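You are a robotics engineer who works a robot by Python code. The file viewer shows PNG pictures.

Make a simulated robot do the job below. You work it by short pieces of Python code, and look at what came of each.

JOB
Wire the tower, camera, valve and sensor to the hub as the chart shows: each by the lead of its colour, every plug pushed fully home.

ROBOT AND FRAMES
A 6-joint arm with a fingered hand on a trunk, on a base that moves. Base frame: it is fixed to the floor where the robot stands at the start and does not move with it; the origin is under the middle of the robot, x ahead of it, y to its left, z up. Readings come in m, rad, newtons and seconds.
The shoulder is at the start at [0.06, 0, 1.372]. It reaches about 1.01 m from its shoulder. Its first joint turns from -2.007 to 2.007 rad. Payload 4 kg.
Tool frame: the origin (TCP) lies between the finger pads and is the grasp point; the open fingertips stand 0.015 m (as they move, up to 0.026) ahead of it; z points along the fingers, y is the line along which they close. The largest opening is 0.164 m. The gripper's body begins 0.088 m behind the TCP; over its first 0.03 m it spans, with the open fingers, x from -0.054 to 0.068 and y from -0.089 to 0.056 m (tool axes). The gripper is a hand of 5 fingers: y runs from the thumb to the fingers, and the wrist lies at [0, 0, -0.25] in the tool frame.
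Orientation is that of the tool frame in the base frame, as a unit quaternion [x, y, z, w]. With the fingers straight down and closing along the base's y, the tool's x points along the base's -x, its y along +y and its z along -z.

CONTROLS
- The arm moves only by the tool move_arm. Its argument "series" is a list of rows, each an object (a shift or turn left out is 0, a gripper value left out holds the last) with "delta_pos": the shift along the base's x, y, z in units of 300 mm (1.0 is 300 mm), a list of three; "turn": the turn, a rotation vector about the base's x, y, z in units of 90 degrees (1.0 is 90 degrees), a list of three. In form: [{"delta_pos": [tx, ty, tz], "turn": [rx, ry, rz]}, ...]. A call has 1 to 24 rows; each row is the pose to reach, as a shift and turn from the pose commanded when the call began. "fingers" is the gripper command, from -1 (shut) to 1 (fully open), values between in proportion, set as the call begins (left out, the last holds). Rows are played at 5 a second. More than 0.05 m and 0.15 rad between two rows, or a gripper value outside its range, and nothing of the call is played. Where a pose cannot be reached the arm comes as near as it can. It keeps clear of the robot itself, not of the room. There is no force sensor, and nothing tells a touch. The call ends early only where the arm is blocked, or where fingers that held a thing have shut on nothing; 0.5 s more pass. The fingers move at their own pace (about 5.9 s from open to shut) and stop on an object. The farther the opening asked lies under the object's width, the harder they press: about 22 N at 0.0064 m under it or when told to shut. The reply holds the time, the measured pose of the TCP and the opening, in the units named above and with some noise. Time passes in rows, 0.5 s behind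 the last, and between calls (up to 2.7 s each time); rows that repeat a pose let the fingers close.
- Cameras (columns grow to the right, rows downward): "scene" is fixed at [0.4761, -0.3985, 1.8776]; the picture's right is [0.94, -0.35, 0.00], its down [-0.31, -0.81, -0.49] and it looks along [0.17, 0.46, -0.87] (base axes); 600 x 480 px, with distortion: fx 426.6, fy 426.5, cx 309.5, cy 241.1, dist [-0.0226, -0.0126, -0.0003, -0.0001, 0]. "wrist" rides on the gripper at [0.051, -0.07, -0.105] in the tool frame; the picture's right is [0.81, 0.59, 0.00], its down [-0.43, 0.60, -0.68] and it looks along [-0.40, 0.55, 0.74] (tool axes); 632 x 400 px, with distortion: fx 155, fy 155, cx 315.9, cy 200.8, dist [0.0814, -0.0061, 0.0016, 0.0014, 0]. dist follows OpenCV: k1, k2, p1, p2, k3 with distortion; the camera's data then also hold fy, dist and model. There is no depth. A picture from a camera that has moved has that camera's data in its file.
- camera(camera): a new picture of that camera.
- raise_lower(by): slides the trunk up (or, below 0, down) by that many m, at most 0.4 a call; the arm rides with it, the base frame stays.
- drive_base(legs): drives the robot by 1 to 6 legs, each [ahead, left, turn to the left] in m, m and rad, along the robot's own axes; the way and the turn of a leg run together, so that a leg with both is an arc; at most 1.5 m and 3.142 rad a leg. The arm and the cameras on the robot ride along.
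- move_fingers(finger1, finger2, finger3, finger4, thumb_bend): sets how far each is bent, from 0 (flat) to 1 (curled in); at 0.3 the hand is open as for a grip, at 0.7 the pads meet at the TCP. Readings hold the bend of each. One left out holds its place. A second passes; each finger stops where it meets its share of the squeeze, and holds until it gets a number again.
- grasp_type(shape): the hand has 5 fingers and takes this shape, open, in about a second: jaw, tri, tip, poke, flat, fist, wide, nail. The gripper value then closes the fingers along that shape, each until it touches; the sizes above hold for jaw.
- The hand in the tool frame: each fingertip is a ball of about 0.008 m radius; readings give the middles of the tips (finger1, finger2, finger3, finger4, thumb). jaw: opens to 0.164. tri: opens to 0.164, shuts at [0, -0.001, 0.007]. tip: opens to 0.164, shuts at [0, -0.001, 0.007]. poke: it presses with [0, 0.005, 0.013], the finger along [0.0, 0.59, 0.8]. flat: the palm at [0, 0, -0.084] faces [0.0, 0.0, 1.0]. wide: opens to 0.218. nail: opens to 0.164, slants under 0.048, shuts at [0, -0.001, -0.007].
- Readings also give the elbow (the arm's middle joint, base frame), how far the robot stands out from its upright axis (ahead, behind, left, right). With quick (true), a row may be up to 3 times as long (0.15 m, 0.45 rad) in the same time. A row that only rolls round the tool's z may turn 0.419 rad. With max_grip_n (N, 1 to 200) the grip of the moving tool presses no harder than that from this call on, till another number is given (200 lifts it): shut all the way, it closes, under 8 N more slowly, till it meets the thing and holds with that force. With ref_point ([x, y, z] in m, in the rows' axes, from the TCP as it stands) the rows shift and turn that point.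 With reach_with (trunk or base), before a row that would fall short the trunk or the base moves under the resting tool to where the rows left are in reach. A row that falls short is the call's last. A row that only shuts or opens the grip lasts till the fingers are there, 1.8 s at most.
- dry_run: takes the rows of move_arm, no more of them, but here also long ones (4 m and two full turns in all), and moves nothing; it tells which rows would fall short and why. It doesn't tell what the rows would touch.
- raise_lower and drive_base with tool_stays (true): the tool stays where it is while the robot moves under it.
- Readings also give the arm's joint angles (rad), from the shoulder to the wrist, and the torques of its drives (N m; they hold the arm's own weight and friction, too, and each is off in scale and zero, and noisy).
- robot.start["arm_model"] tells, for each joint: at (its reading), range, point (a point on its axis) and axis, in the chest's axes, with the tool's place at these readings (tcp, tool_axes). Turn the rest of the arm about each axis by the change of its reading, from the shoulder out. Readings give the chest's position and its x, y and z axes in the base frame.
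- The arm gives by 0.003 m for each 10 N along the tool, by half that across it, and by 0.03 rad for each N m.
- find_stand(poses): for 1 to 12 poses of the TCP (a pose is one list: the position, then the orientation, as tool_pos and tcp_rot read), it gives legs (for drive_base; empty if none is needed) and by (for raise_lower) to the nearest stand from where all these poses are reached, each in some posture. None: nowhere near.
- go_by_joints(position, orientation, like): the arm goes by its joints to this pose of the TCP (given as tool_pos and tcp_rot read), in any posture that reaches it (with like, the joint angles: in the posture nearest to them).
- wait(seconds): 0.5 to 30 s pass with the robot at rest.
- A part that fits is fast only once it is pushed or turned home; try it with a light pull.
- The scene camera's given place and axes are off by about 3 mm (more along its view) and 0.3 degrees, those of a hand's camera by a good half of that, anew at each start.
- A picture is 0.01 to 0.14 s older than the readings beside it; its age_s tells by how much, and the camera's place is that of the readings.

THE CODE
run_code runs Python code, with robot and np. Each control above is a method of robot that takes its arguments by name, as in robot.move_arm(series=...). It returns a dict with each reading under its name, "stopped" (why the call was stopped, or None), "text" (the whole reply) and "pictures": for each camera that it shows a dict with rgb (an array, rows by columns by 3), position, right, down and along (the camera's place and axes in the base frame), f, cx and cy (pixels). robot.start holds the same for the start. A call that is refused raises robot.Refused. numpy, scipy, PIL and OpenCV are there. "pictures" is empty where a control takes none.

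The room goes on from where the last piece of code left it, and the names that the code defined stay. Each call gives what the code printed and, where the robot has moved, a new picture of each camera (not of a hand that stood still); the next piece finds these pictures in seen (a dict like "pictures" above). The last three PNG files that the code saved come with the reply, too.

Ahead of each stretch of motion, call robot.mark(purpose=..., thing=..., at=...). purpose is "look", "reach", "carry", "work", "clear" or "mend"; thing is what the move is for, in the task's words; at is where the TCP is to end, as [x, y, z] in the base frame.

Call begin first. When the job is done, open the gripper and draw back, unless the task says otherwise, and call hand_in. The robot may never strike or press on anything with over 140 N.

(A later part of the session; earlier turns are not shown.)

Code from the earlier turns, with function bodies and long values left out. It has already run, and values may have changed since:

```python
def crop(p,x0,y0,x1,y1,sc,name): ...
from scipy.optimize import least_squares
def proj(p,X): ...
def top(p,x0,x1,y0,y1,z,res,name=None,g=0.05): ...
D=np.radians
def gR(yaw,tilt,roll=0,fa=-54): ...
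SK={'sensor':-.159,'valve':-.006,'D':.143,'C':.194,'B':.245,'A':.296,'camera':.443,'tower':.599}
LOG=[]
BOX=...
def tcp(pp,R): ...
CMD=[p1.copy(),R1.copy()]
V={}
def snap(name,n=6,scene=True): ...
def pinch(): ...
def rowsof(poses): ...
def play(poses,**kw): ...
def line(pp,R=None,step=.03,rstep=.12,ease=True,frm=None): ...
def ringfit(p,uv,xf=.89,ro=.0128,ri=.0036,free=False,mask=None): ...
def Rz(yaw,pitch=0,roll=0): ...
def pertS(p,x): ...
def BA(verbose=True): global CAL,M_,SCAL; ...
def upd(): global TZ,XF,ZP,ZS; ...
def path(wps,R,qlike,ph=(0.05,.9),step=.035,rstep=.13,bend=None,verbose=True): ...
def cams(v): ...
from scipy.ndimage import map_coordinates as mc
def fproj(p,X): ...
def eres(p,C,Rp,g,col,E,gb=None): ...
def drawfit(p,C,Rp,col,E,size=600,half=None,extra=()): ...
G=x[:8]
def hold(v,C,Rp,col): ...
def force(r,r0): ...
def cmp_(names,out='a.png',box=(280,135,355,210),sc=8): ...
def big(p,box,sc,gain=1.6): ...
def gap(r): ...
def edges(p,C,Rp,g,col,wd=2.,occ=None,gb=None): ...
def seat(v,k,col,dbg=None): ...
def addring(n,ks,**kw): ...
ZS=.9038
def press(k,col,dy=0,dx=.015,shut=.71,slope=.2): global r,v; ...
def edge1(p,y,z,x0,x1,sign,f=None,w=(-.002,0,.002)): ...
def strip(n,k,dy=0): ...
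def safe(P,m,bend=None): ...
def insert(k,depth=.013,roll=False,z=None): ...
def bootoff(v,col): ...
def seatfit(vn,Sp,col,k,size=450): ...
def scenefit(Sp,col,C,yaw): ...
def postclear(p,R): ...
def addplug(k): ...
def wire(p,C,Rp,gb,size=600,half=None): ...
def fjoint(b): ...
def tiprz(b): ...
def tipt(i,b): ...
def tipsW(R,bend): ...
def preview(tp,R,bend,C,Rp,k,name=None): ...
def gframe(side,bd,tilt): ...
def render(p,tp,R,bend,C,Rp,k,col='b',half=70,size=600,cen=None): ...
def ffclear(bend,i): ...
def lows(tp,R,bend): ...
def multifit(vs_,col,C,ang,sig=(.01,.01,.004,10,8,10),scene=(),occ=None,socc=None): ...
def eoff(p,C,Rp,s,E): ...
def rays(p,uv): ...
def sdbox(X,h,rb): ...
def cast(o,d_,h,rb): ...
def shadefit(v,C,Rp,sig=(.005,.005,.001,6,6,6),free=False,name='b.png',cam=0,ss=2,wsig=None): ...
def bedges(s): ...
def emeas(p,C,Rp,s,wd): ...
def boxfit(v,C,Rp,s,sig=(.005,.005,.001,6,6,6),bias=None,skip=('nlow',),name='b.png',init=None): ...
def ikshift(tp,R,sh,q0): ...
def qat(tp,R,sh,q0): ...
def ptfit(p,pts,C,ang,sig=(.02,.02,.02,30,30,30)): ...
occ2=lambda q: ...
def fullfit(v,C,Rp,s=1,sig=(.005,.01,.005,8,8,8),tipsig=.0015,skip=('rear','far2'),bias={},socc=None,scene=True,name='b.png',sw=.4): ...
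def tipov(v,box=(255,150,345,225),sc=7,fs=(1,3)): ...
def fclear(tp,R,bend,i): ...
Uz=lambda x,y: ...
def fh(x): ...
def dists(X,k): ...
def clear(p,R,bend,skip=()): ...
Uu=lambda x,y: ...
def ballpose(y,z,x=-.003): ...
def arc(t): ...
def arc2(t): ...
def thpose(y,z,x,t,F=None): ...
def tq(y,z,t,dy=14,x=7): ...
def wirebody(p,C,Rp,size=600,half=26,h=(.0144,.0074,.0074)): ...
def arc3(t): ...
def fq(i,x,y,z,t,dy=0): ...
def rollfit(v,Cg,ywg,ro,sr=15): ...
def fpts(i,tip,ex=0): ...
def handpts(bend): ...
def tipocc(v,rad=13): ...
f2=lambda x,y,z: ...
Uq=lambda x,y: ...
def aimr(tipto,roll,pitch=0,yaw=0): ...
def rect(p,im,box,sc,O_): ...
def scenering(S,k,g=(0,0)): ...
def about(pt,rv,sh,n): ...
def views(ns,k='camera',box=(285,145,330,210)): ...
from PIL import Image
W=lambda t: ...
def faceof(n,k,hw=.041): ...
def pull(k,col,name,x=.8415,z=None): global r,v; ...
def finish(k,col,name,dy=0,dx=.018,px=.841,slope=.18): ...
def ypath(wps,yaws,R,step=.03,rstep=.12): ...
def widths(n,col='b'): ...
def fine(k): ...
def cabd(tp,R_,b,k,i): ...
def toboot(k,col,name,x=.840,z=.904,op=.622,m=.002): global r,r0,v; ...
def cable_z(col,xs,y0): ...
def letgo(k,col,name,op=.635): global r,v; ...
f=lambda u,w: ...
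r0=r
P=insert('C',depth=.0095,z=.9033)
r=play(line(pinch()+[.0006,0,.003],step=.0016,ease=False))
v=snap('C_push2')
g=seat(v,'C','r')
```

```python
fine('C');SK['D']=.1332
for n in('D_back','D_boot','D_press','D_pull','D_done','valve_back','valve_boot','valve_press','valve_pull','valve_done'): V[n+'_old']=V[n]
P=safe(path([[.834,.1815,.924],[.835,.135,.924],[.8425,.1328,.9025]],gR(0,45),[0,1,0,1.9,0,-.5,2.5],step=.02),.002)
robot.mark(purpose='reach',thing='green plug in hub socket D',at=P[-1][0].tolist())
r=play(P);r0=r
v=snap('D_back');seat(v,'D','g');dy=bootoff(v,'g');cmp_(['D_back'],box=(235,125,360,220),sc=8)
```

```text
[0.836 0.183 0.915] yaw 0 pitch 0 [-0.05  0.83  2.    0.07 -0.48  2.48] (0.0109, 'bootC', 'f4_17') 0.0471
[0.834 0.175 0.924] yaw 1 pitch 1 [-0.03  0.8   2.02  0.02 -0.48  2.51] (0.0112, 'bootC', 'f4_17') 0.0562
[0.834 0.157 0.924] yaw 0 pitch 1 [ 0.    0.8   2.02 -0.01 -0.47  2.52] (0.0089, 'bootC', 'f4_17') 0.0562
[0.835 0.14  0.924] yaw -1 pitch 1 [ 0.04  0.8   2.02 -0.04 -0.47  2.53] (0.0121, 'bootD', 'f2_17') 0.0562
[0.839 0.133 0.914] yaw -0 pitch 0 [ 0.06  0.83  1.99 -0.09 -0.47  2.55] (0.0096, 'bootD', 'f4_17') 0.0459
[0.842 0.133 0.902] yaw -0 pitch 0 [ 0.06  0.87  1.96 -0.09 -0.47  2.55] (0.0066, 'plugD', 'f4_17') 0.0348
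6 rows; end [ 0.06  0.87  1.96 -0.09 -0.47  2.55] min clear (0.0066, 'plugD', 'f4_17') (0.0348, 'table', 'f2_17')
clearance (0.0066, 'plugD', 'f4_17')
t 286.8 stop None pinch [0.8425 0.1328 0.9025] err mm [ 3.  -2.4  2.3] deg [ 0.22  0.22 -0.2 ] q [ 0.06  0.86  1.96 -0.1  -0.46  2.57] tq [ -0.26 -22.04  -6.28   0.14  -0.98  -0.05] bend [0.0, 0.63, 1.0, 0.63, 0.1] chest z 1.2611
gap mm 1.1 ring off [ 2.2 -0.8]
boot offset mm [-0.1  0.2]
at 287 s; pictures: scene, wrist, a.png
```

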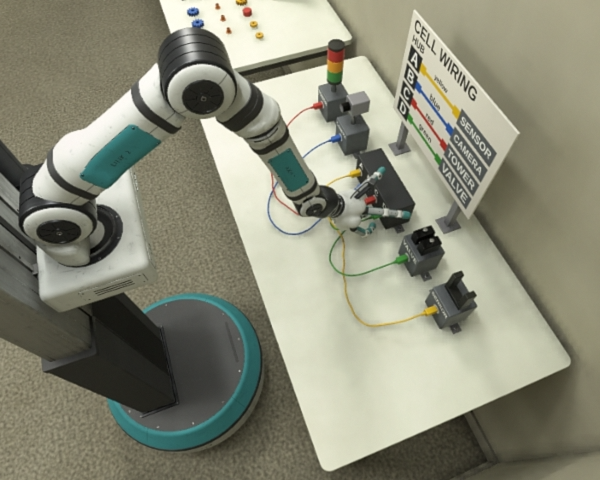

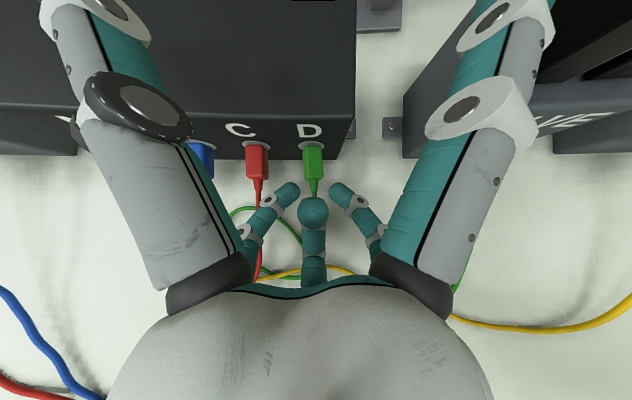

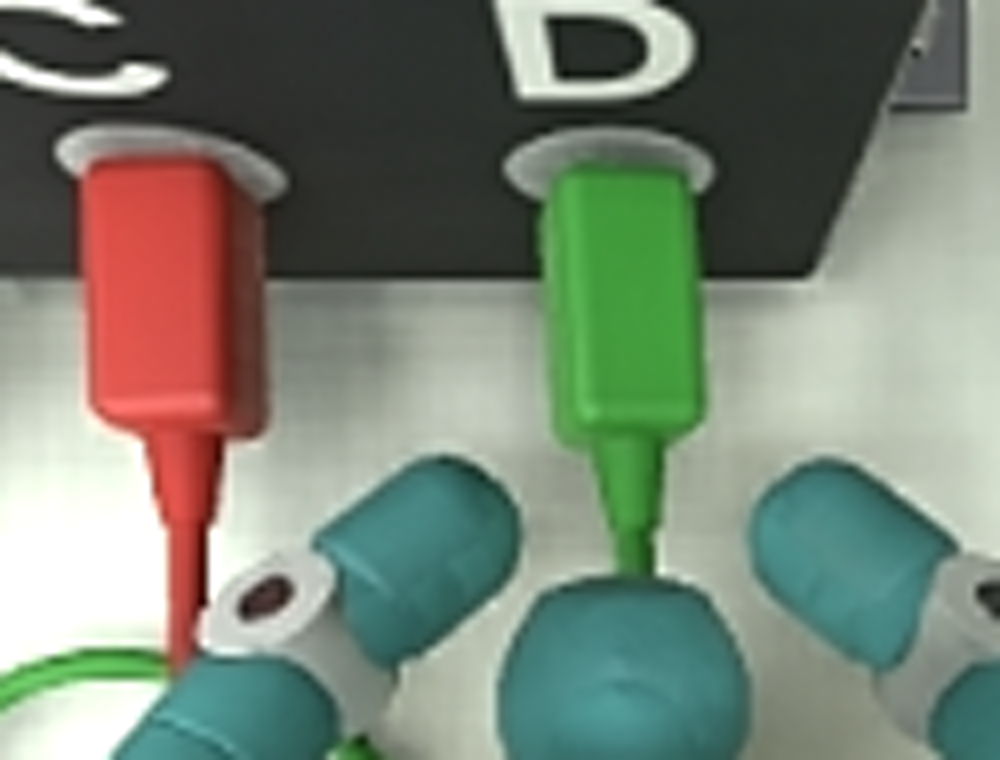

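```python
robot.mark(purpose='work',thing='press the green plug in hub socket D home',at=(CMD[0]+[.0155,.001,.003]).tolist())
finish('D','g','green plug in hub socket D',dy=.0012,dx=.0155,px=.8395,slope=.22)
```

```text
t 288.1 stop None pinch [0.8425 0.1328 0.9025] err mm [ 0.6 -1.1  1.1] deg [ 0.23  0.29 -0.09] q [ 0.06  0.86  1.96 -0.1  -0.46  2.57] tq [  0.46 -22.64  -7.54   0.1   -1.43   0.07] bend [0.0, 0.69, 1.0, 0.68, 0.1] chest z 1.2611
(0.0196, array([0.0058, 0.0083, 0.0067]), array([-0.0101, -0.003 ,  0.0084]))
t 290.0 stop None pinch [0.858  0.134  0.9057] err mm [-11.3   0.7  -3.4] deg [0.12 1.14 0.2 ] q [ 0.05  0.87  1.93 -0.1  -0.43  2.57] tq [  0.9  -31.06 -18.84   0.34  -5.54   0.04] bend [0.0, 0.69, 1.0, 0.69, 0.1] chest z 1.2612
F [21.562  -2.013   3.3567] (0.017, array([0.0049, 0.0075, 0.0062]), array([-0.0097, -0.0011,  0.0076]))
gap mm -0.3 ring off [-1.4  0.3]
t 291.5 stop None pinch [0.8395 0.134  0.9025] err mm [ 3.2 -1.9  0.8] deg [-0.04 -0.13  0.02] q [ 0.06  0.86  1.97 -0.09 -0.48  2.56] tq [  0.06 -20.12  -4.48   0.12  -0.3   -0.06] bend [0.0, 0.68, 1.0, 0.68, 0.1] chest z 1.2626
F [-2.1724 -0.2472 -1.7318] (0.0171, array([0.0035, 0.0086, 0.0083]), array([-0.011 , -0.0004,  0.0079]))
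gap mm 0.1 ring off [-0.2 -1.3]
t 292.6 stop None pinch [0.8395 0.134  0.9025] err mm [ 0.6 -0.2 -0.4] deg [ 0.1  -0.08  0.08] q [ 0.06  0.86  1.97 -0.09 -0.48  2.56] tq [ -0.13 -21.86  -6.07   0.06  -0.95  -0.02] bend [0.0, 0.63, 1.0, 0.63, 0.1] chest z 1.2619
gap mm 0.2 ring off [-1.   0.5]
at 293 s; pictures: scene, wrist, a.png
```

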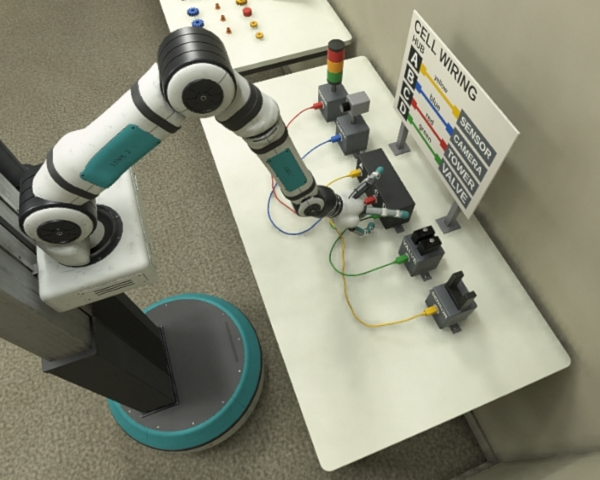

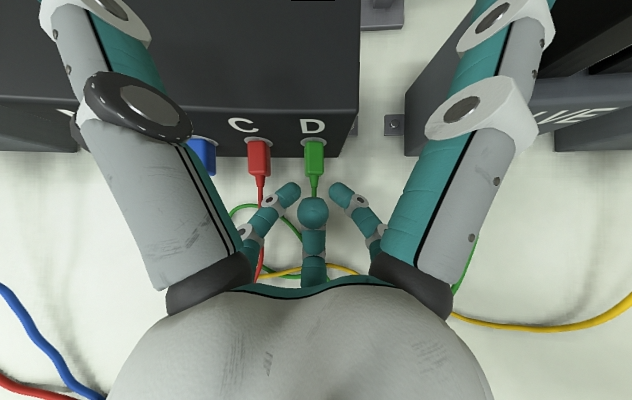

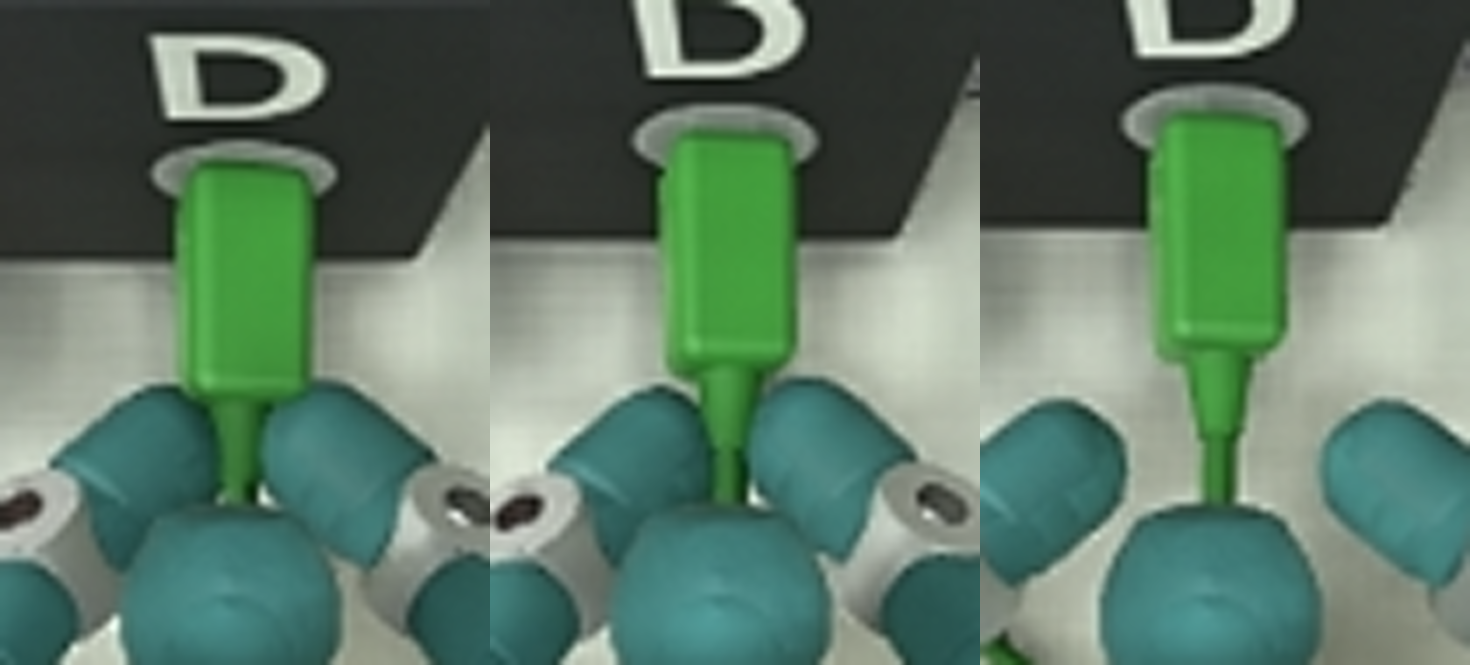

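```python
P=safe(path([[.828,.131,.926],[.828,-.008,.927],[.8432,-.0117,.9035]],gR(0,45),[.36,.9,0,1.9,-.6,-.45,2.8],step=.032),.002)
print(min(clear(p_,R_,LOG[-1]['bend'],skip=[k for k in BOX if k[:4] in('plug','boot','tabl')])[0] for p_,R_ in P))
robot.mark(purpose='reach',thing='green plug in the valve',at=P[-1][0].tolist())
r=play(P);r0=r
v=snap('valve_back');seat(v,'valve','g');dy=bootoff(v,'g');cmp_(['valve_back'],box=(270,125,360,220),sc=8)
```

```text
[0.829 0.132 0.923] yaw 1 pitch 0 [ 0.07  0.8   2.03 -0.12 -0.48  2.57] (0.0168, 'bootD', 'f4_17') 0.0552
[0.828 0.106 0.927] yaw 1 pitch 0 [ 0.13  0.79  2.03 -0.26 -0.47  2.64] (0.0151, 'bootD', 'f4_17') 0.0586
[0.828 0.075 0.927] yaw 0 pitch 0 [ 0.19  0.79  2.02 -0.33 -0.47  2.68] (0.0214, 'vtop', 'f1_17') 0.0588
[0.828 0.045 0.927] yaw -1 pitch 0 [ 0.25  0.8   2.   -0.4  -0.46  2.71] (0.0224, 'vtop', 'f1_17') 0.059
[0.828 0.014 0.927] yaw -2 pitch 0 [ 0.31  0.81  1.97 -0.48 -0.46  2.75] (0.0152, 'bootvalve', 'f2_17') 0.0591
[ 0.831 -0.01   0.922] yaw -0 pitch 0 [ 0.36  0.84  1.93 -0.6  -0.45  2.81] (0.0149, 'bootvalve', 'f2_17') 0.0539
[ 0.843 -0.012  0.904] yaw -0 pitch 0 [ 0.36  0.9   1.86 -0.61 -0.45  2.82] (0.0069, 'plugvalve', 'f2_17') 0.0358
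7 rows; end [ 0.36  0.9   1.86 -0.61 -0.45  2.82] min clear (0.0069, 'plugvalve', 'f2_17') (0.0358, 'table', 'f2_17')
clearance (0.0069, 'plugvalve', 'f4_17')
(0.0214, 'vtop', 'f1_17')
t 295.1 stop None pinch [ 0.8432 -0.0117  0.9035] err mm [ 3.4 -0.7  0.8] deg [-0.01  0.24  0.09] q [ 0.36  0.9   1.86 -0.62 -0.44  2.83] tq [ -0.01 -22.94  -6.72   0.23  -0.82  -0.06] bend [0.0, 0.63, 1.0, 0.63, 0.1] chest z 1.2611
gap mm 0.9 ring off [ 1.3 -0.2]
boot offset mm [0.6 0.7]
at 295 s; pictures: scene, wrist, a.png
```

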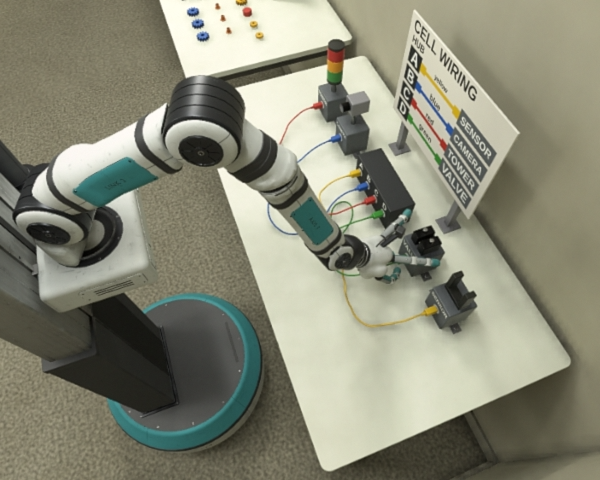

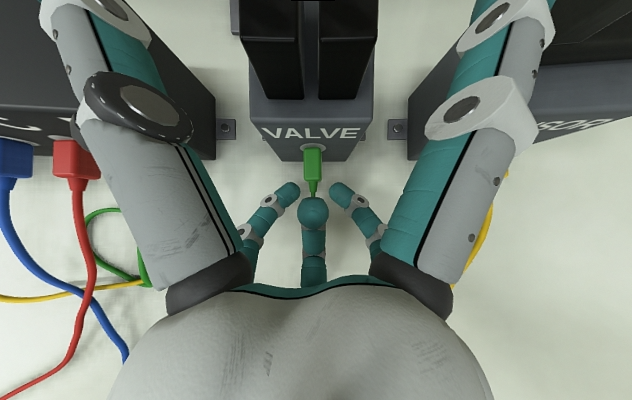

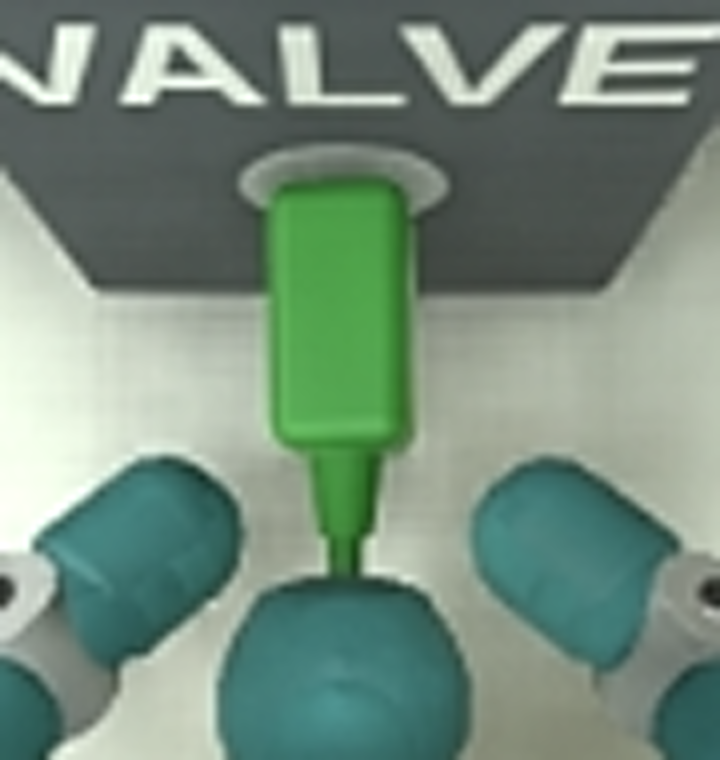

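```python
robot.mark(purpose='work',thing='press the green plug in the valve home',at=(CMD[0]+[.0145,.001,.003]).tolist())
finish('valve','g','green plug in the valve',dy=.0008,dx=.0145,px=.8395,slope=.2)
```

```text
t 296.4 stop None pinch [ 0.8432 -0.0117  0.9035] err mm [1.4 0.2 0.7] deg [-0.01  0.24  0.09] q [ 0.36  0.9   1.86 -0.62 -0.44  2.83] tq [  0.28 -24.    -7.9    0.22  -1.22   0.05] bend [0.0, 0.69, 1.0, 0.69, 0.1] chest z 1.2611
(0.0194, array([0.006 , 0.0083, 0.0065]), array([-0.0092, -0.0037,  0.007 ]))
t 298.3 stop None pinch [ 0.8577 -0.0109  0.9062] err mm [-8.5 -1.   1.5] deg [ 0.14  0.91 -0.12] q [ 0.35  0.9   1.84 -0.65 -0.41  2.87] tq [ -3.45 -26.6  -15.11   0.5   -3.76   0.01] bend [0.0, 0.69, 1.0, 0.69, 0.1] chest z 1.2615
F [19.4441  0.8609 -3.0435] (0.0172, array([0.0034, 0.0088, 0.0068]), array([-0.0107, -0.001 ,  0.007 ]))
gap mm 0.1 ring off [ 1.7 -0.6]
t 299.8 stop None pinch [ 0.8395 -0.0109  0.9035] err mm [ 4.1 -1.   2.7] deg [ 0.05 -0.06  0.22] q [ 0.36  0.89  1.87 -0.61 -0.45  2.82] tq [  0.09 -20.11  -3.78   0.04  -0.01  -0.05] bend [0.0, 0.7, 1.0, 0.69, 0.1] chest z 1.2617
F [-3.8244  1.0004 -1.7603] (0.0158, array([0.0024, 0.0078, 0.0062]), array([-0.0107, -0.001 ,  0.007 ]))
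gap mm 0.9 ring off [ 1.  -0.5]
t 300.9 stop None pinch [ 0.8395 -0.0109  0.9035] err mm [1.8 0.  1.5] deg [-0.06  0.15  0.07] q [ 0.36  0.89  1.87 -0.61 -0.45  2.82] tq [  0.07 -22.78  -6.86   0.15  -0.93   0.  ] bend [0.0, 0.63, 1.0, 0.63, 0.1] chest z 1.2615
gap mm 0.9 ring off [ 1.1 -0.2]
at 301 s; pictures: scene, wrist, a.png
```

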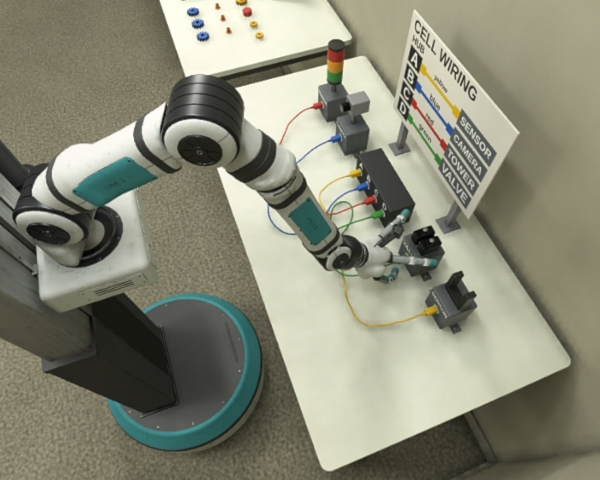

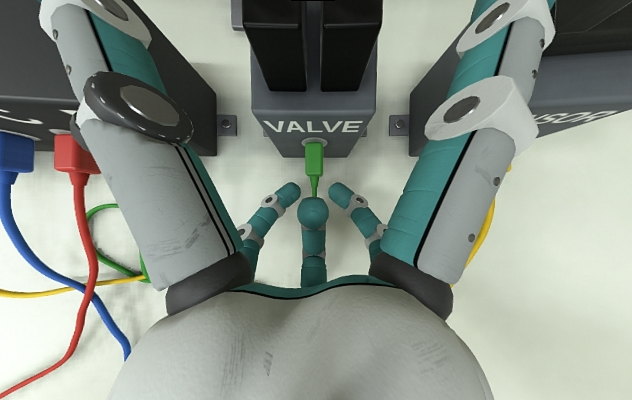

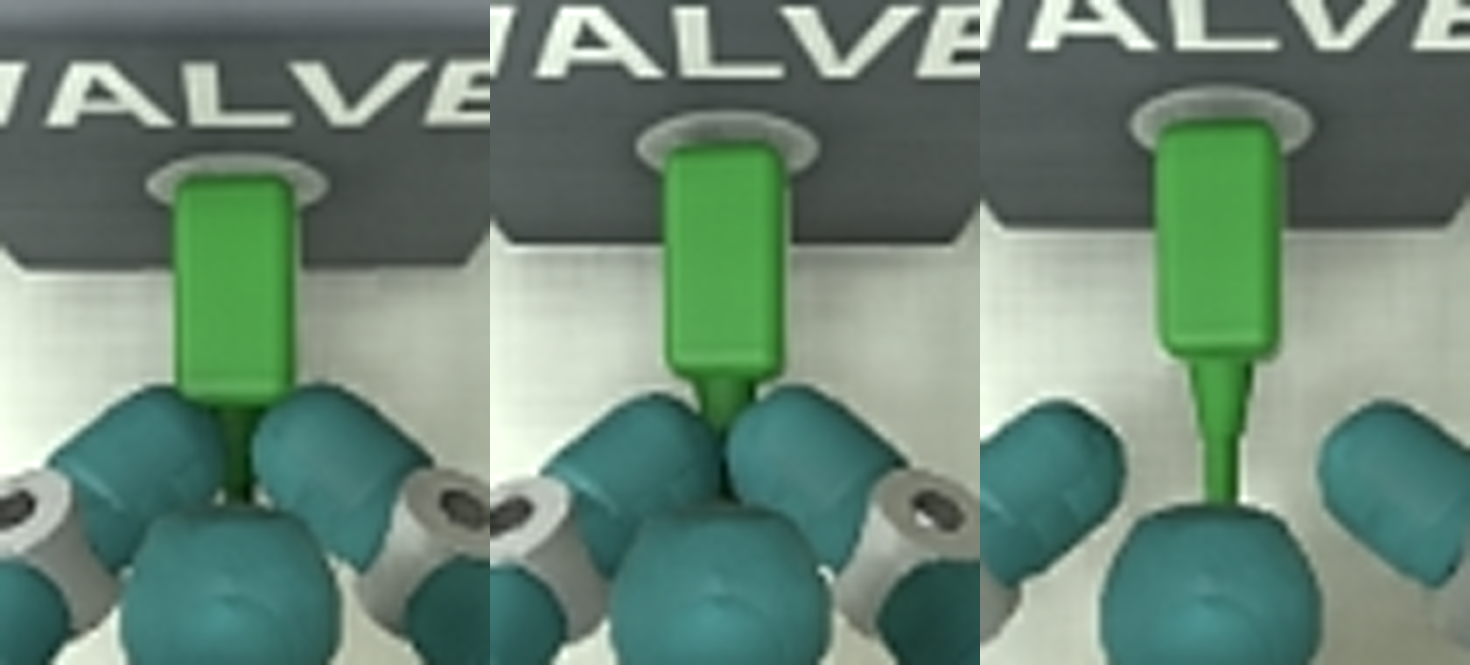

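```python
v=snap('valve_done',n=14)
Image.fromarray(np.vstack([np.hstack([big(V[n]['S'],(388,245,420,273),14,1.4) for n in ns]) for ns in(('C_done','valve_back','valve_press'),('valve_pull','valve_done','valve_press_old'))])).save('c.png')
def ringpx(S,k):
    return ringfit(S,proj(S,[XF,SK[k],ZS])[0],xf=XF,ro=.0123,ri=.0034 if k not in('B','camera') else .0063)[0]
S0=pertS(V['gF_hover']['S'] if 'S' in V['gF_hover'] else V['S'],SCAL)
Image.fromarray(S0['rgb'].astype(np.uint8)).save('s.png')
for k,col in[('valve','g'),('D','g'),('C','r'),('B','b'),('A','y'),('sensor','y'),('camera','b'),('tower','r')]:
    v_=V[k+'_done'];print(k,end=' ');seat(v_,k,col);p=cams(v_)[0]
Image.fromarray(np.hstack([big(V[k+'_done'],(298,132,331,196),9,1.4) for k in('valve','D','C','sensor','tower')])).save('a.png')
```

```text
valve gap mm 0.9 ring off [ 1.1 -0.2]
D gap mm 0.2 ring off [-1.   0.5]
C gap mm 0.2 ring off [1.3 0. ]
B gap mm -0.2 ring off [-0.3 -0.4]
A gap mm -0.0 ring off [-0.2 -1. ]
sensor gap mm -0.1 ring off [ 0.7 -0.7]
camera gap mm 0.3 ring off [-0.6 -0.8]
tower gap mm -0.2 ring off [-0.1 -0.9]
at 301 s; pictures: c.png, s.png, a.png
```

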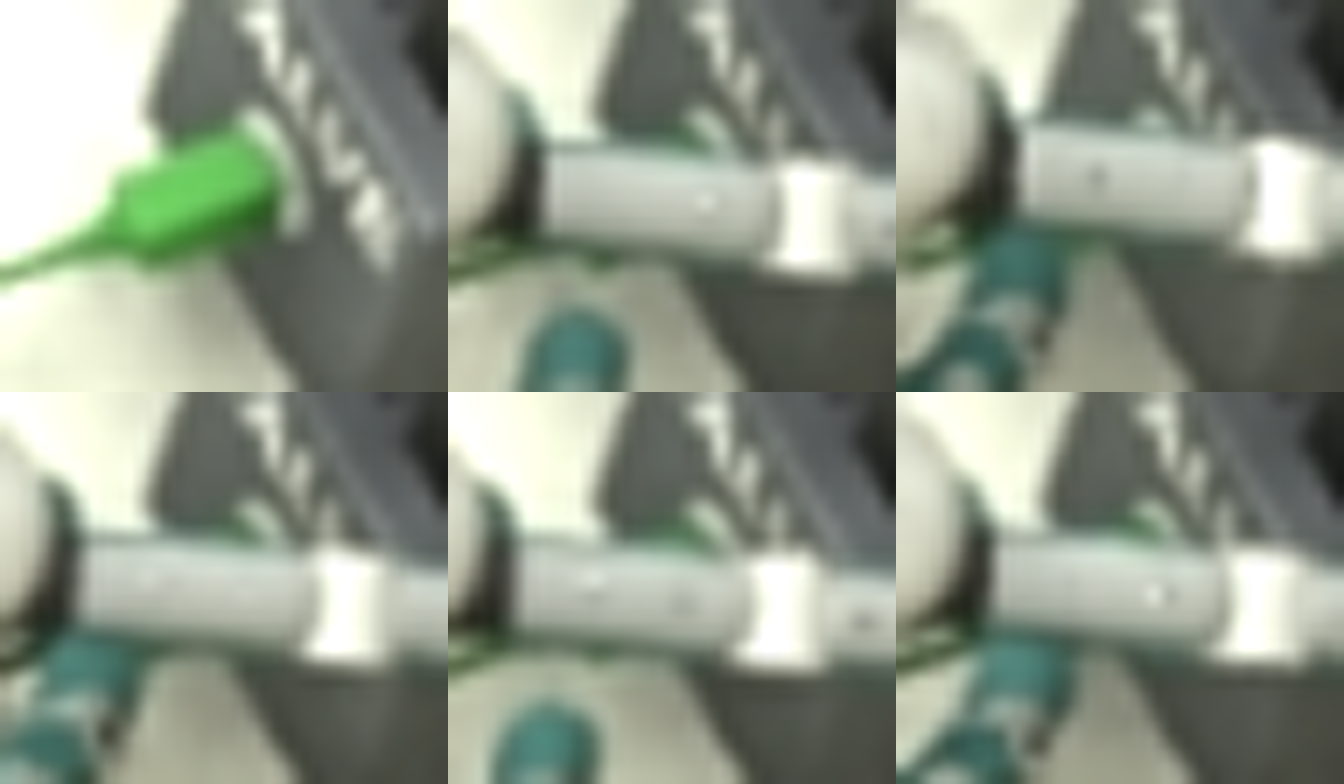

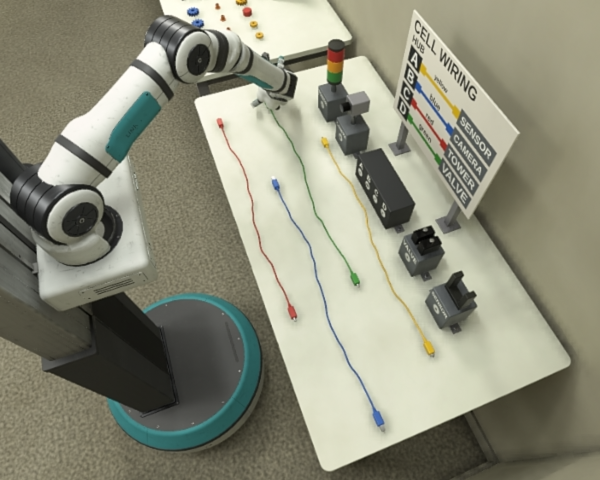

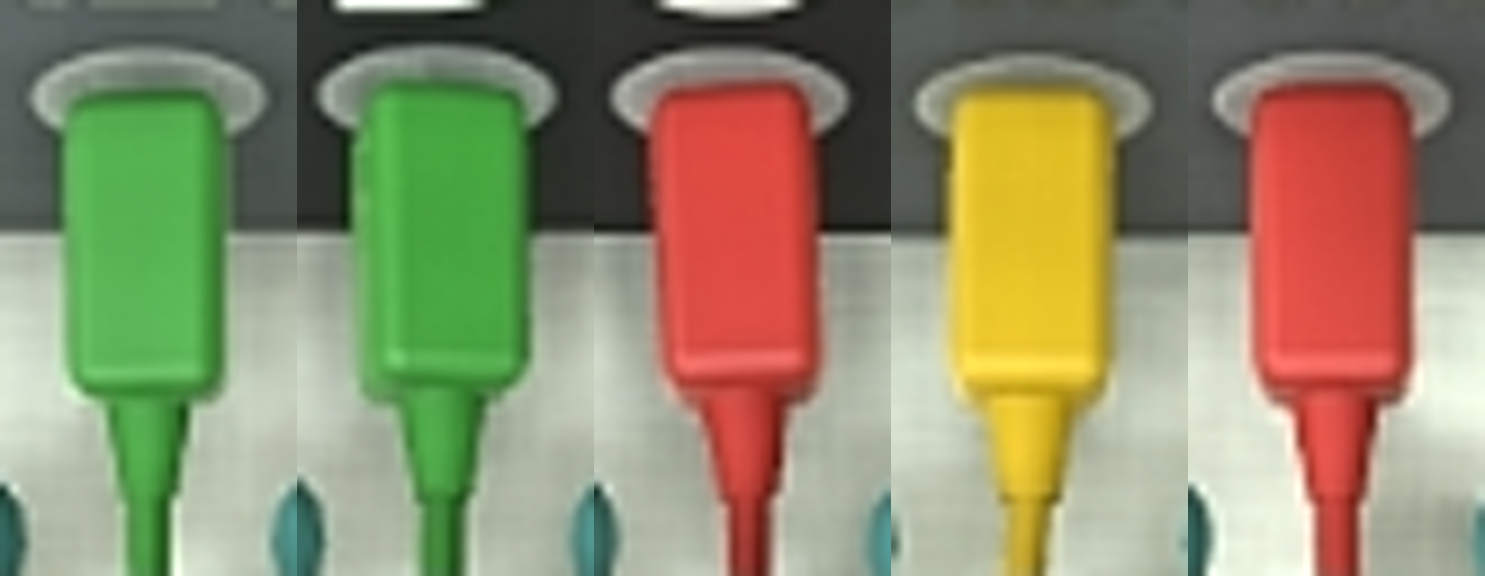

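```python
def ringalign(p,k,a0=-5,a1=185):
    O=np.array([XF,SK[k],ZS]);g=p['rgb'].astype(float).mean(2);off=np.zeros(2);an=D(np.linspace(a0,a1,30));ss=np.arange(-3.5,3.51,.2)
    for it in range(4):
        ring=lambda o,a_=an:fproj(p,O+.0122*np.c_[0*a_,np.cos(a_),np.sin(a_)])+o
        U=ring(off);T=ring(off,an+.01)-U;N=np.c_[T[:,1],-T[:,0]];N/=np.linalg.norm(N,axis=1)[:,None];N*=np.sign(((U-fproj(p,O[None])-off)*N).sum(1))[:,None];E=[]
        for q,n in zip(U,N):
            gm=np.maximum(-np.gradient(mc(g,(q+ss[:,None]*n).T[::-1],order=1)),0);j=np.convolve(gm,np.ones(5),'same').argmax();s_=slice(max(j-5,0),j+6);E.append(q+n*(gm[s_]**2@ss[s_])/((gm[s_]**2).sum()+1e-9))
        E=np.array(E);off=least_squares(lambda o:((ring(o)-E)*N).sum(1),off,loss='soft_l1',f_scale=.3).x
    q=dict(p);q['cx']+=off[0];q['cy']+=off[1];return q
def tiltfit(k,col,ns,out='b.png'):
    ps=[]
    for n in ns:
        p=cams(V[n])[0];d=p['position']-[XF,SK[k],ZS];a=np.degrees(np.arctan2(d[2],d[1]));ps.append(ringalign(p,k,a-95,a+95))
    x=np.array([XF-.0155,SK[k],ZS,0,0,0.]);x0=x.copy();sig=[.01,.01,.01,10,10,20]
    for it in range(7):
        Es=[[e for e in edges(p,x[:3],Rz(*x[3:]),G,col,2.5 if it<3 else 1.2,None) if e[0]!=1] for p in ps]
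        o=least_squares(lambda x:np.concatenate([eres(p,x[:3],Rz(*x[3:]),G,col,E)/.3 for p,E in zip(ps,Es)]+[(x-x0)/sig]),x,x_scale=[1e-3]*3+[2]*3,loss='soft_l1',max_nfev=15);x=o.x
    print(k,ns,'front centre mm',np.round((x[:3]+Rz(*x[3:])[:,0]*.015-[XF,SK[k],ZS])*1e3,2),'ypr',x[3:].round(1))
    if out: Image.fromarray(np.hstack([drawfit(p,x[:3],Rz(*x[3:]),col,E,size=450) for p,E in zip(ps,Es)])).save(out)
tiltfit('valve','g',['valve_back','C_done','B_push'])
tiltfit('camera','b',['camera_done','B_push','B_near'],'a.png')
tiltfit('D','g',['D_back','C_done'],None)
tiltfit('C','r',['C_done','D_done'],None)
tiltfit('B','b',['B_done','C_done'],None)
tiltfit('A','y',['A_done','B_done'],None)
```

```text
valve ['valve_back', 'C_done', 'B_push'] front centre mm [-0.87  0.45  0.15] ypr [ 1.4  3.3 -2.2]
camera ['camera_done', 'B_push', 'B_near'] front centre mm [ 0.04  0.03 -0.84] ypr [ 0.2  0.5 -4. ]
D ['D_back', 'C_done'] front centre mm [-1.52 -0.45 -0.04] ypr [ 3.6 -1.8 12.8]
C ['C_done', 'D_done'] front centre mm [-0.84 -0.01  0.58] ypr [ 3.  -1.1 -1.5]
B ['B_done', 'C_done'] front centre mm [-0.17 -0.22  0.37] ypr [ 1.7 -1.1 -0.3]
A ['A_done', 'B_done'] front centre mm [-0.38  0.43 -0.34] ypr [  0.7  -3.6 -11.3]
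at 301 s; pictures: b.png, a.png
```

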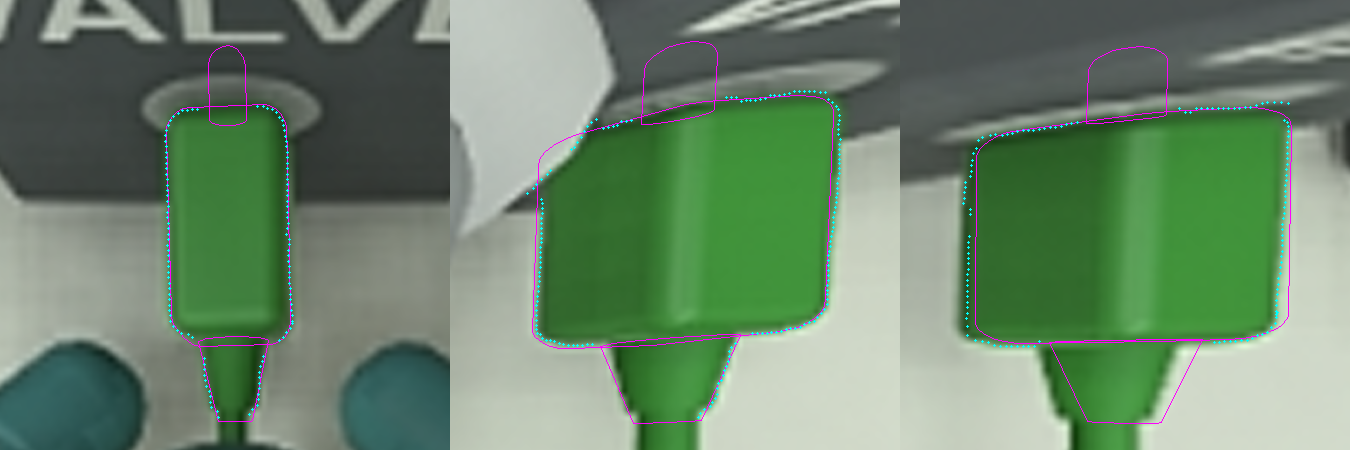

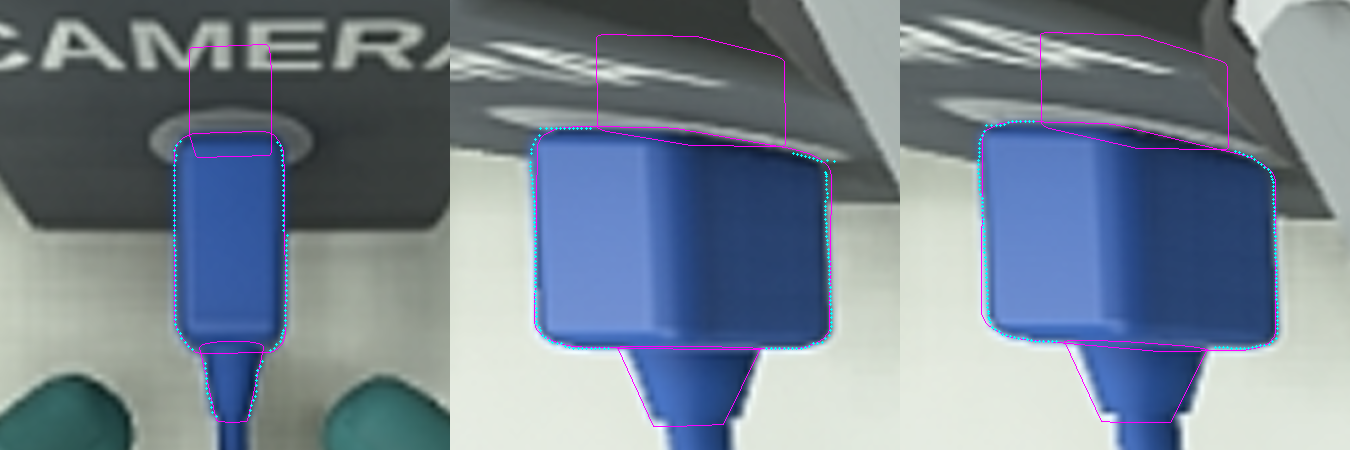

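```python
robot.mark(purpose='work',thing='press the green plug in the valve home',at=tcp([.858,-.0113,.906],CMD[1]).tolist())
r=play(line([.8432,-.0113,.9008],step=.005,ease=False));r0=r
g=press('valve','g',dy=.0002,dx=.015,slope=.33)
r=play(line([.8445,-.0111,.9032],step=.004,ease=False));print('F',force(r,r0),gap(r))
letgo('valve','g','green plug in the valve');cmp_(['valve_boot','valve_press','valve_done'],box=(280,125,350,220),sc=7)
```

```text
t 301.6 stop None pinch [ 0.8432 -0.0113  0.9008] err mm [1.7 0.4 1. ] deg [-0.06  0.15  0.07] q [ 0.36  0.91  1.86 -0.62 -0.44  2.82] tq [ -0.06 -23.23  -6.5    0.28  -0.99  -0.05] bend [0.0, 0.63, 1.0, 0.63, 0.1] chest z 1.2615
t 302.9 stop None pinch [ 0.8432 -0.0113  0.9008] err mm [-0.2 -0.1 -0.4] deg [-0.06  0.15  0.07] q [ 0.36  0.91  1.86 -0.62 -0.44  2.82] tq [  0.24 -24.04  -7.7    0.22  -1.22  -0.02] bend [0.0, 0.69, 1.0, 0.69, 0.1] chest z 1.2615
(0.0186, array([0.0054, 0.0077, 0.0064]), array([-0.0097, -0.003 ,  0.0077]))
t 304.9 stop None pinch [ 0.8582 -0.0111  0.9054] err mm [-10.4  -0.   -2.9] deg [0.06 1.21 0.07] q [ 0.35  0.91  1.83 -0.65 -0.41  2.86] tq [ -4.43 -31.26 -19.2    0.81  -5.44  -0.03] bend [0.0, 0.69, 1.0, 0.69, 0.1] chest z 1.2615
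F [25.4074  0.5777  0.2184] (0.0196, array([0.006 , 0.0086, 0.0062]), array([-0.0092, -0.0037,  0.0059]))
gap mm -0.3 ring off [0.7 0.1]
t 306.2 stop None pinch [ 0.8445 -0.0111  0.9032] err mm [0.  0.9 0.7] deg [-0.02  0.36  0.25] q [ 0.36  0.9   1.86 -0.62 -0.44  2.83] tq [ -0.5  -23.95  -8.5    0.26  -1.48   0.09] bend [0.0, 0.69, 1.0, 0.69, 0.1] chest z 1.2625
F [ 4.2047 -0.1727 -1.0997] (0.019, array([0.0072, 0.0064, 0.0073]), array([-0.0081, -0.0049,  0.0067]))
t 307.4 stop None pinch [ 0.8445 -0.0111  0.9032] err mm [ 1.4 -0.3  2.1] deg [-0.    0.08  0.2 ] q [ 0.35  0.9   1.86 -0.62 -0.44  2.83] tq [ -0.04 -22.88  -6.88   0.2   -0.94   0.  ] bend [0.0, 0.63, 1.0, 0.63, 0.1] chest z 1.2624
gap mm 0.5 ring off [0.4 0.1]
at 307 s; pictures: scene, wrist, a.png
```

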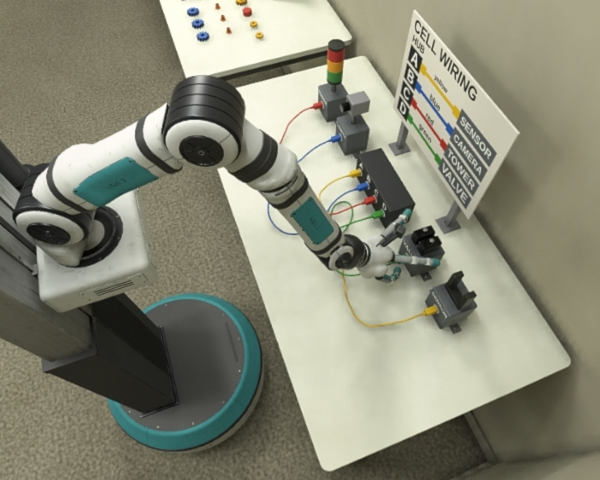

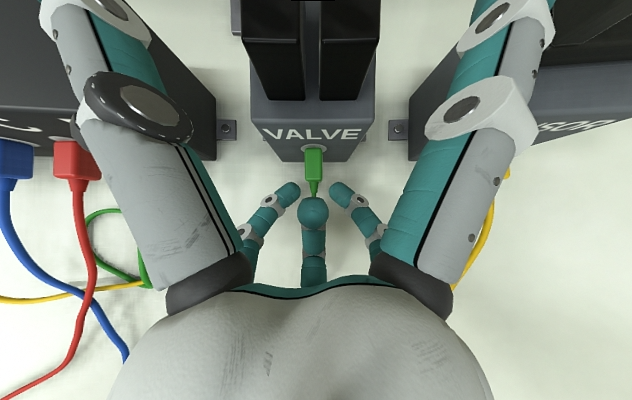

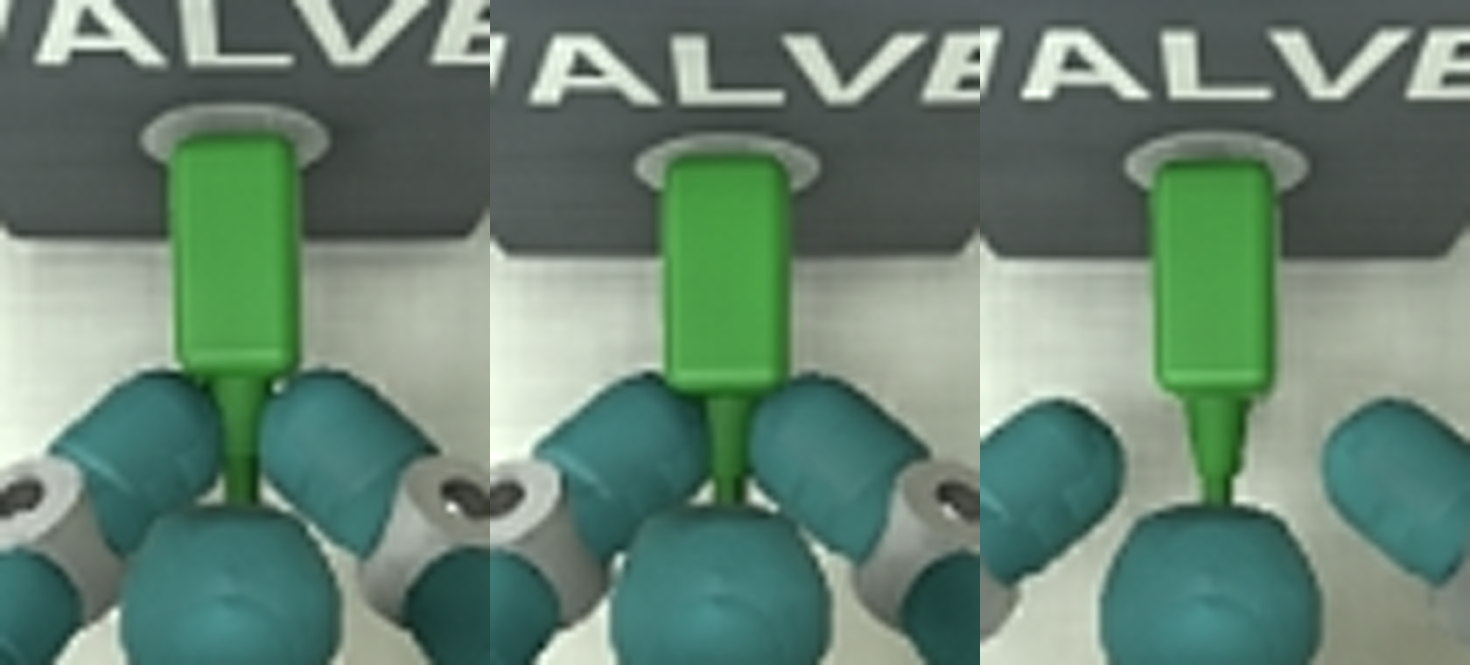

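```python
P=safe(path([[.825,-.0115,.935],[.76,-.015,1.0],[.66,-.02,1.05]],gR(0,45),[.5,.5,0,2.3,-.7,-.5,2.8],step=.035),.002)
print(robot.dry_run(series=rowsof(P))['text'][:200])
k=4
for b in([0,.63,1,.63,.1],[.3,.3,.3,.3,.3],[.2,.5,.7,.5,.2]): print(min(clear(p_,R_,b)[0] for p_,R_ in P[k-1:]))
```

```text
[ 0.832 -0.011  0.925] yaw 0 pitch 0 [ 0.36  0.84  1.92 -0.63 -0.45  2.83] (0.0174, 'bootvalve', 'f2_17') 0.0573
[ 0.812 -0.012  0.951] yaw 1 pitch 0 [ 0.39  0.75  2.   -0.69 -0.46  2.86] (0.0461, 'bootvalve', 'f2_17') 0.0831
[ 0.79  -0.013  0.975] yaw 2 pitch 0 [ 0.41  0.66  2.09 -0.76 -0.46  2.89] (0.0782, 'bootvalve', 'f2_17') 0.1073
[ 0.764 -0.015  0.997] yaw 2 pitch 1 [ 0.45  0.57  2.17 -0.82 -0.47  2.92] (0.1106, 'bootvalve', 'f2_17') 0.129
[ 0.737 -0.016  1.015] yaw 3 pitch 0 [ 0.48  0.49  2.25 -0.89 -0.48  2.95] (0.1427, 'bootvalve', 'f2_17') 0.1474
[ 0.708 -0.018  1.031] yaw 2 pitch 0 [ 0.52  0.4   2.33 -0.94 -0.49  2.97] (0.1743, 'bootvalve', 'f2_17') 0.163
[ 0.68  -0.019  1.043] yaw 1 pitch 0 [ 0.55  0.33  2.41 -0.96 -0.49  2.98] (0.2025, 'bootvalve', 'f4_17') 0.1749
[ 0.66 -0.02  1.05] yaw -0 pitch 0 [ 0.58  0.27  2.47 -0.96 -0.49  2.98] (0.2226, 'bootvalve', 'f4_17') 0.1823
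8 rows; end [ 0.58  0.27  2.47 -0.96 -0.49  2.98] min clear (0.0174, 'bootvalve', 'f2_17') (0.0573, 'table', 'f4_17')
clearance (0.0084, 'plugvalve', 'f2_17')
every row is in reach
fingertips at the last pose, as now bent (base frame): [[0.719, -0.089, 1.133], [0.66, -0.042, 1.05], [0.641, -0.02, 1.107], [0.66, 0.001, 1.05], [0.718, 0.053, 1.144]]
(0.1106, 'bootvalve', 'f2_17')
(0.071, 'table', 'f3_17')
(0.1071, 'vtop', 'f1_17')
at 307 s; pictures: scene, wrist
```

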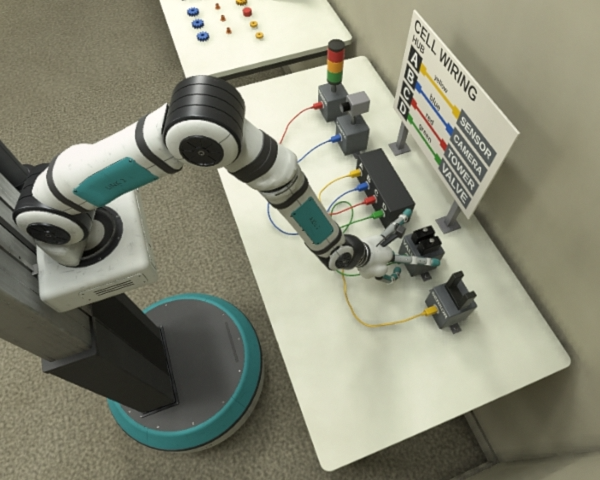

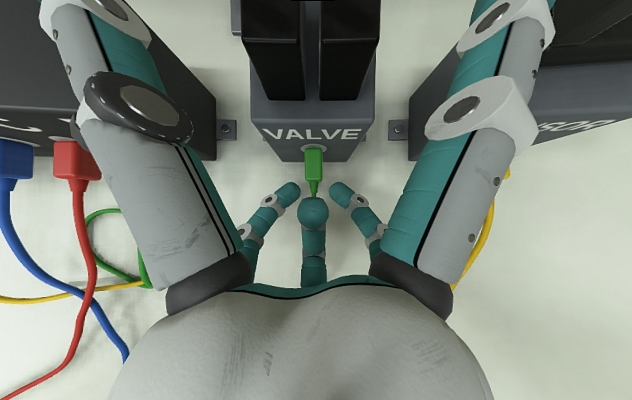

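```python
P=safe(path([[.825,-.0115,.935],[.775,-.012,.995],[.70,-.015,1.05]],gR(-10,45),[.45,.4,0,2.3,-.6,-.5,2.8],step=.035,ph=(.2,1.)),.002)
print(min(clear(p_,R_,[.3]*5)[0] for p_,R_ in P[2:]))
robot.mark(purpose='clear',thing='green plug in the valve',at=P[-1][0].tolist())
r=play(P[:3]);r=play(P[3:],fingers=1);print(r['shape'],r['gripper_width'])
v=snap('end',n=10)
crop(v['S'],230,20,530,350,4,'s.png');crop(v,0,0,632,400,2,'w.png')
top(pertS(v['S'],SCAL),.80,.92,-.21,.63,ZS,.0006,'t.png',g=0)
```

```text
[ 0.832 -0.011  0.925] yaw -0 pitch 0 [ 0.36  0.84  1.92 -0.61 -0.45  2.82] (0.0177, 'bootvalve', 'f2_17') 0.0573
[ 0.813 -0.012  0.951] yaw -2 pitch 0 [ 0.37  0.74  2.01 -0.59 -0.44  2.81] (0.046, 'bootvalve', 'f4_17') 0.0837
[ 0.792 -0.012  0.977] yaw -3 pitch 0 [ 0.37  0.65  2.1  -0.57 -0.43  2.81] (0.0773, 'bootvalve', 'f4_17') 0.1092
[ 0.769 -0.012  1.   ] yaw -5 pitch -0 [ 0.38  0.55  2.18 -0.54 -0.41  2.8 ] (0.109, 'bootvalve', 'f4_17') 0.1326
[ 0.744 -0.013  1.021] yaw -7 pitch -0 [ 0.39  0.46  2.27 -0.51 -0.4   2.8 ] (0.1402, 'bootvalve', 'f4_17') 0.1534
[ 0.719 -0.014  1.039] yaw -9 pitch -0 [ 0.41  0.37  2.35 -0.49 -0.39  2.79] (0.1692, 'bootvalve', 'f4_17') 0.1708
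[ 0.7   -0.015  1.05 ] yaw -10 pitch 0 [ 0.42  0.31  2.41 -0.48 -0.38  2.79] (0.1896, 'vtop', 'f5_17') 0.1823
7 rows; end [ 0.42  0.31  2.41 -0.48 -0.38  2.79] min clear (0.0177, 'bootvalve', 'f2_17') (0.0573, 'table', 'f4_17')
clearance (0.0086, 'plugvalve', 'f2_17')
(0.0517, 'table', 'f3_17')
t 308.5 stop None pinch [ 0.7923 -0.0118  0.977 ] err mm [ 1.5 -1.3 -0.4] deg [-0.08  0.01  0.26] q [ 0.38  0.65  2.1  -0.58 -0.43  2.81] tq [ -0.47 -19.66  -7.09   0.1   -0.89   0.03] bend [0.0, 0.63, 1.0, 0.63, 0.1] chest z 1.2609
t 309.8 stop None pinch [ 0.7   -0.015  1.05 ] err mm [-0.1  0.1  0.1] deg [-0.16  0.07  0.02] q [ 0.42  0.3   2.41 -0.5  -0.38  2.8 ] tq [ -0.41 -14.25  -7.32   0.05  -0.81   0.04] bend [0.3, 0.3, 0.3, 0.3, 0.31] chest z 1.2609
jaw 0.1629
at 310 s; pictures: scene, wrist, s.png, w.png, t.png
```

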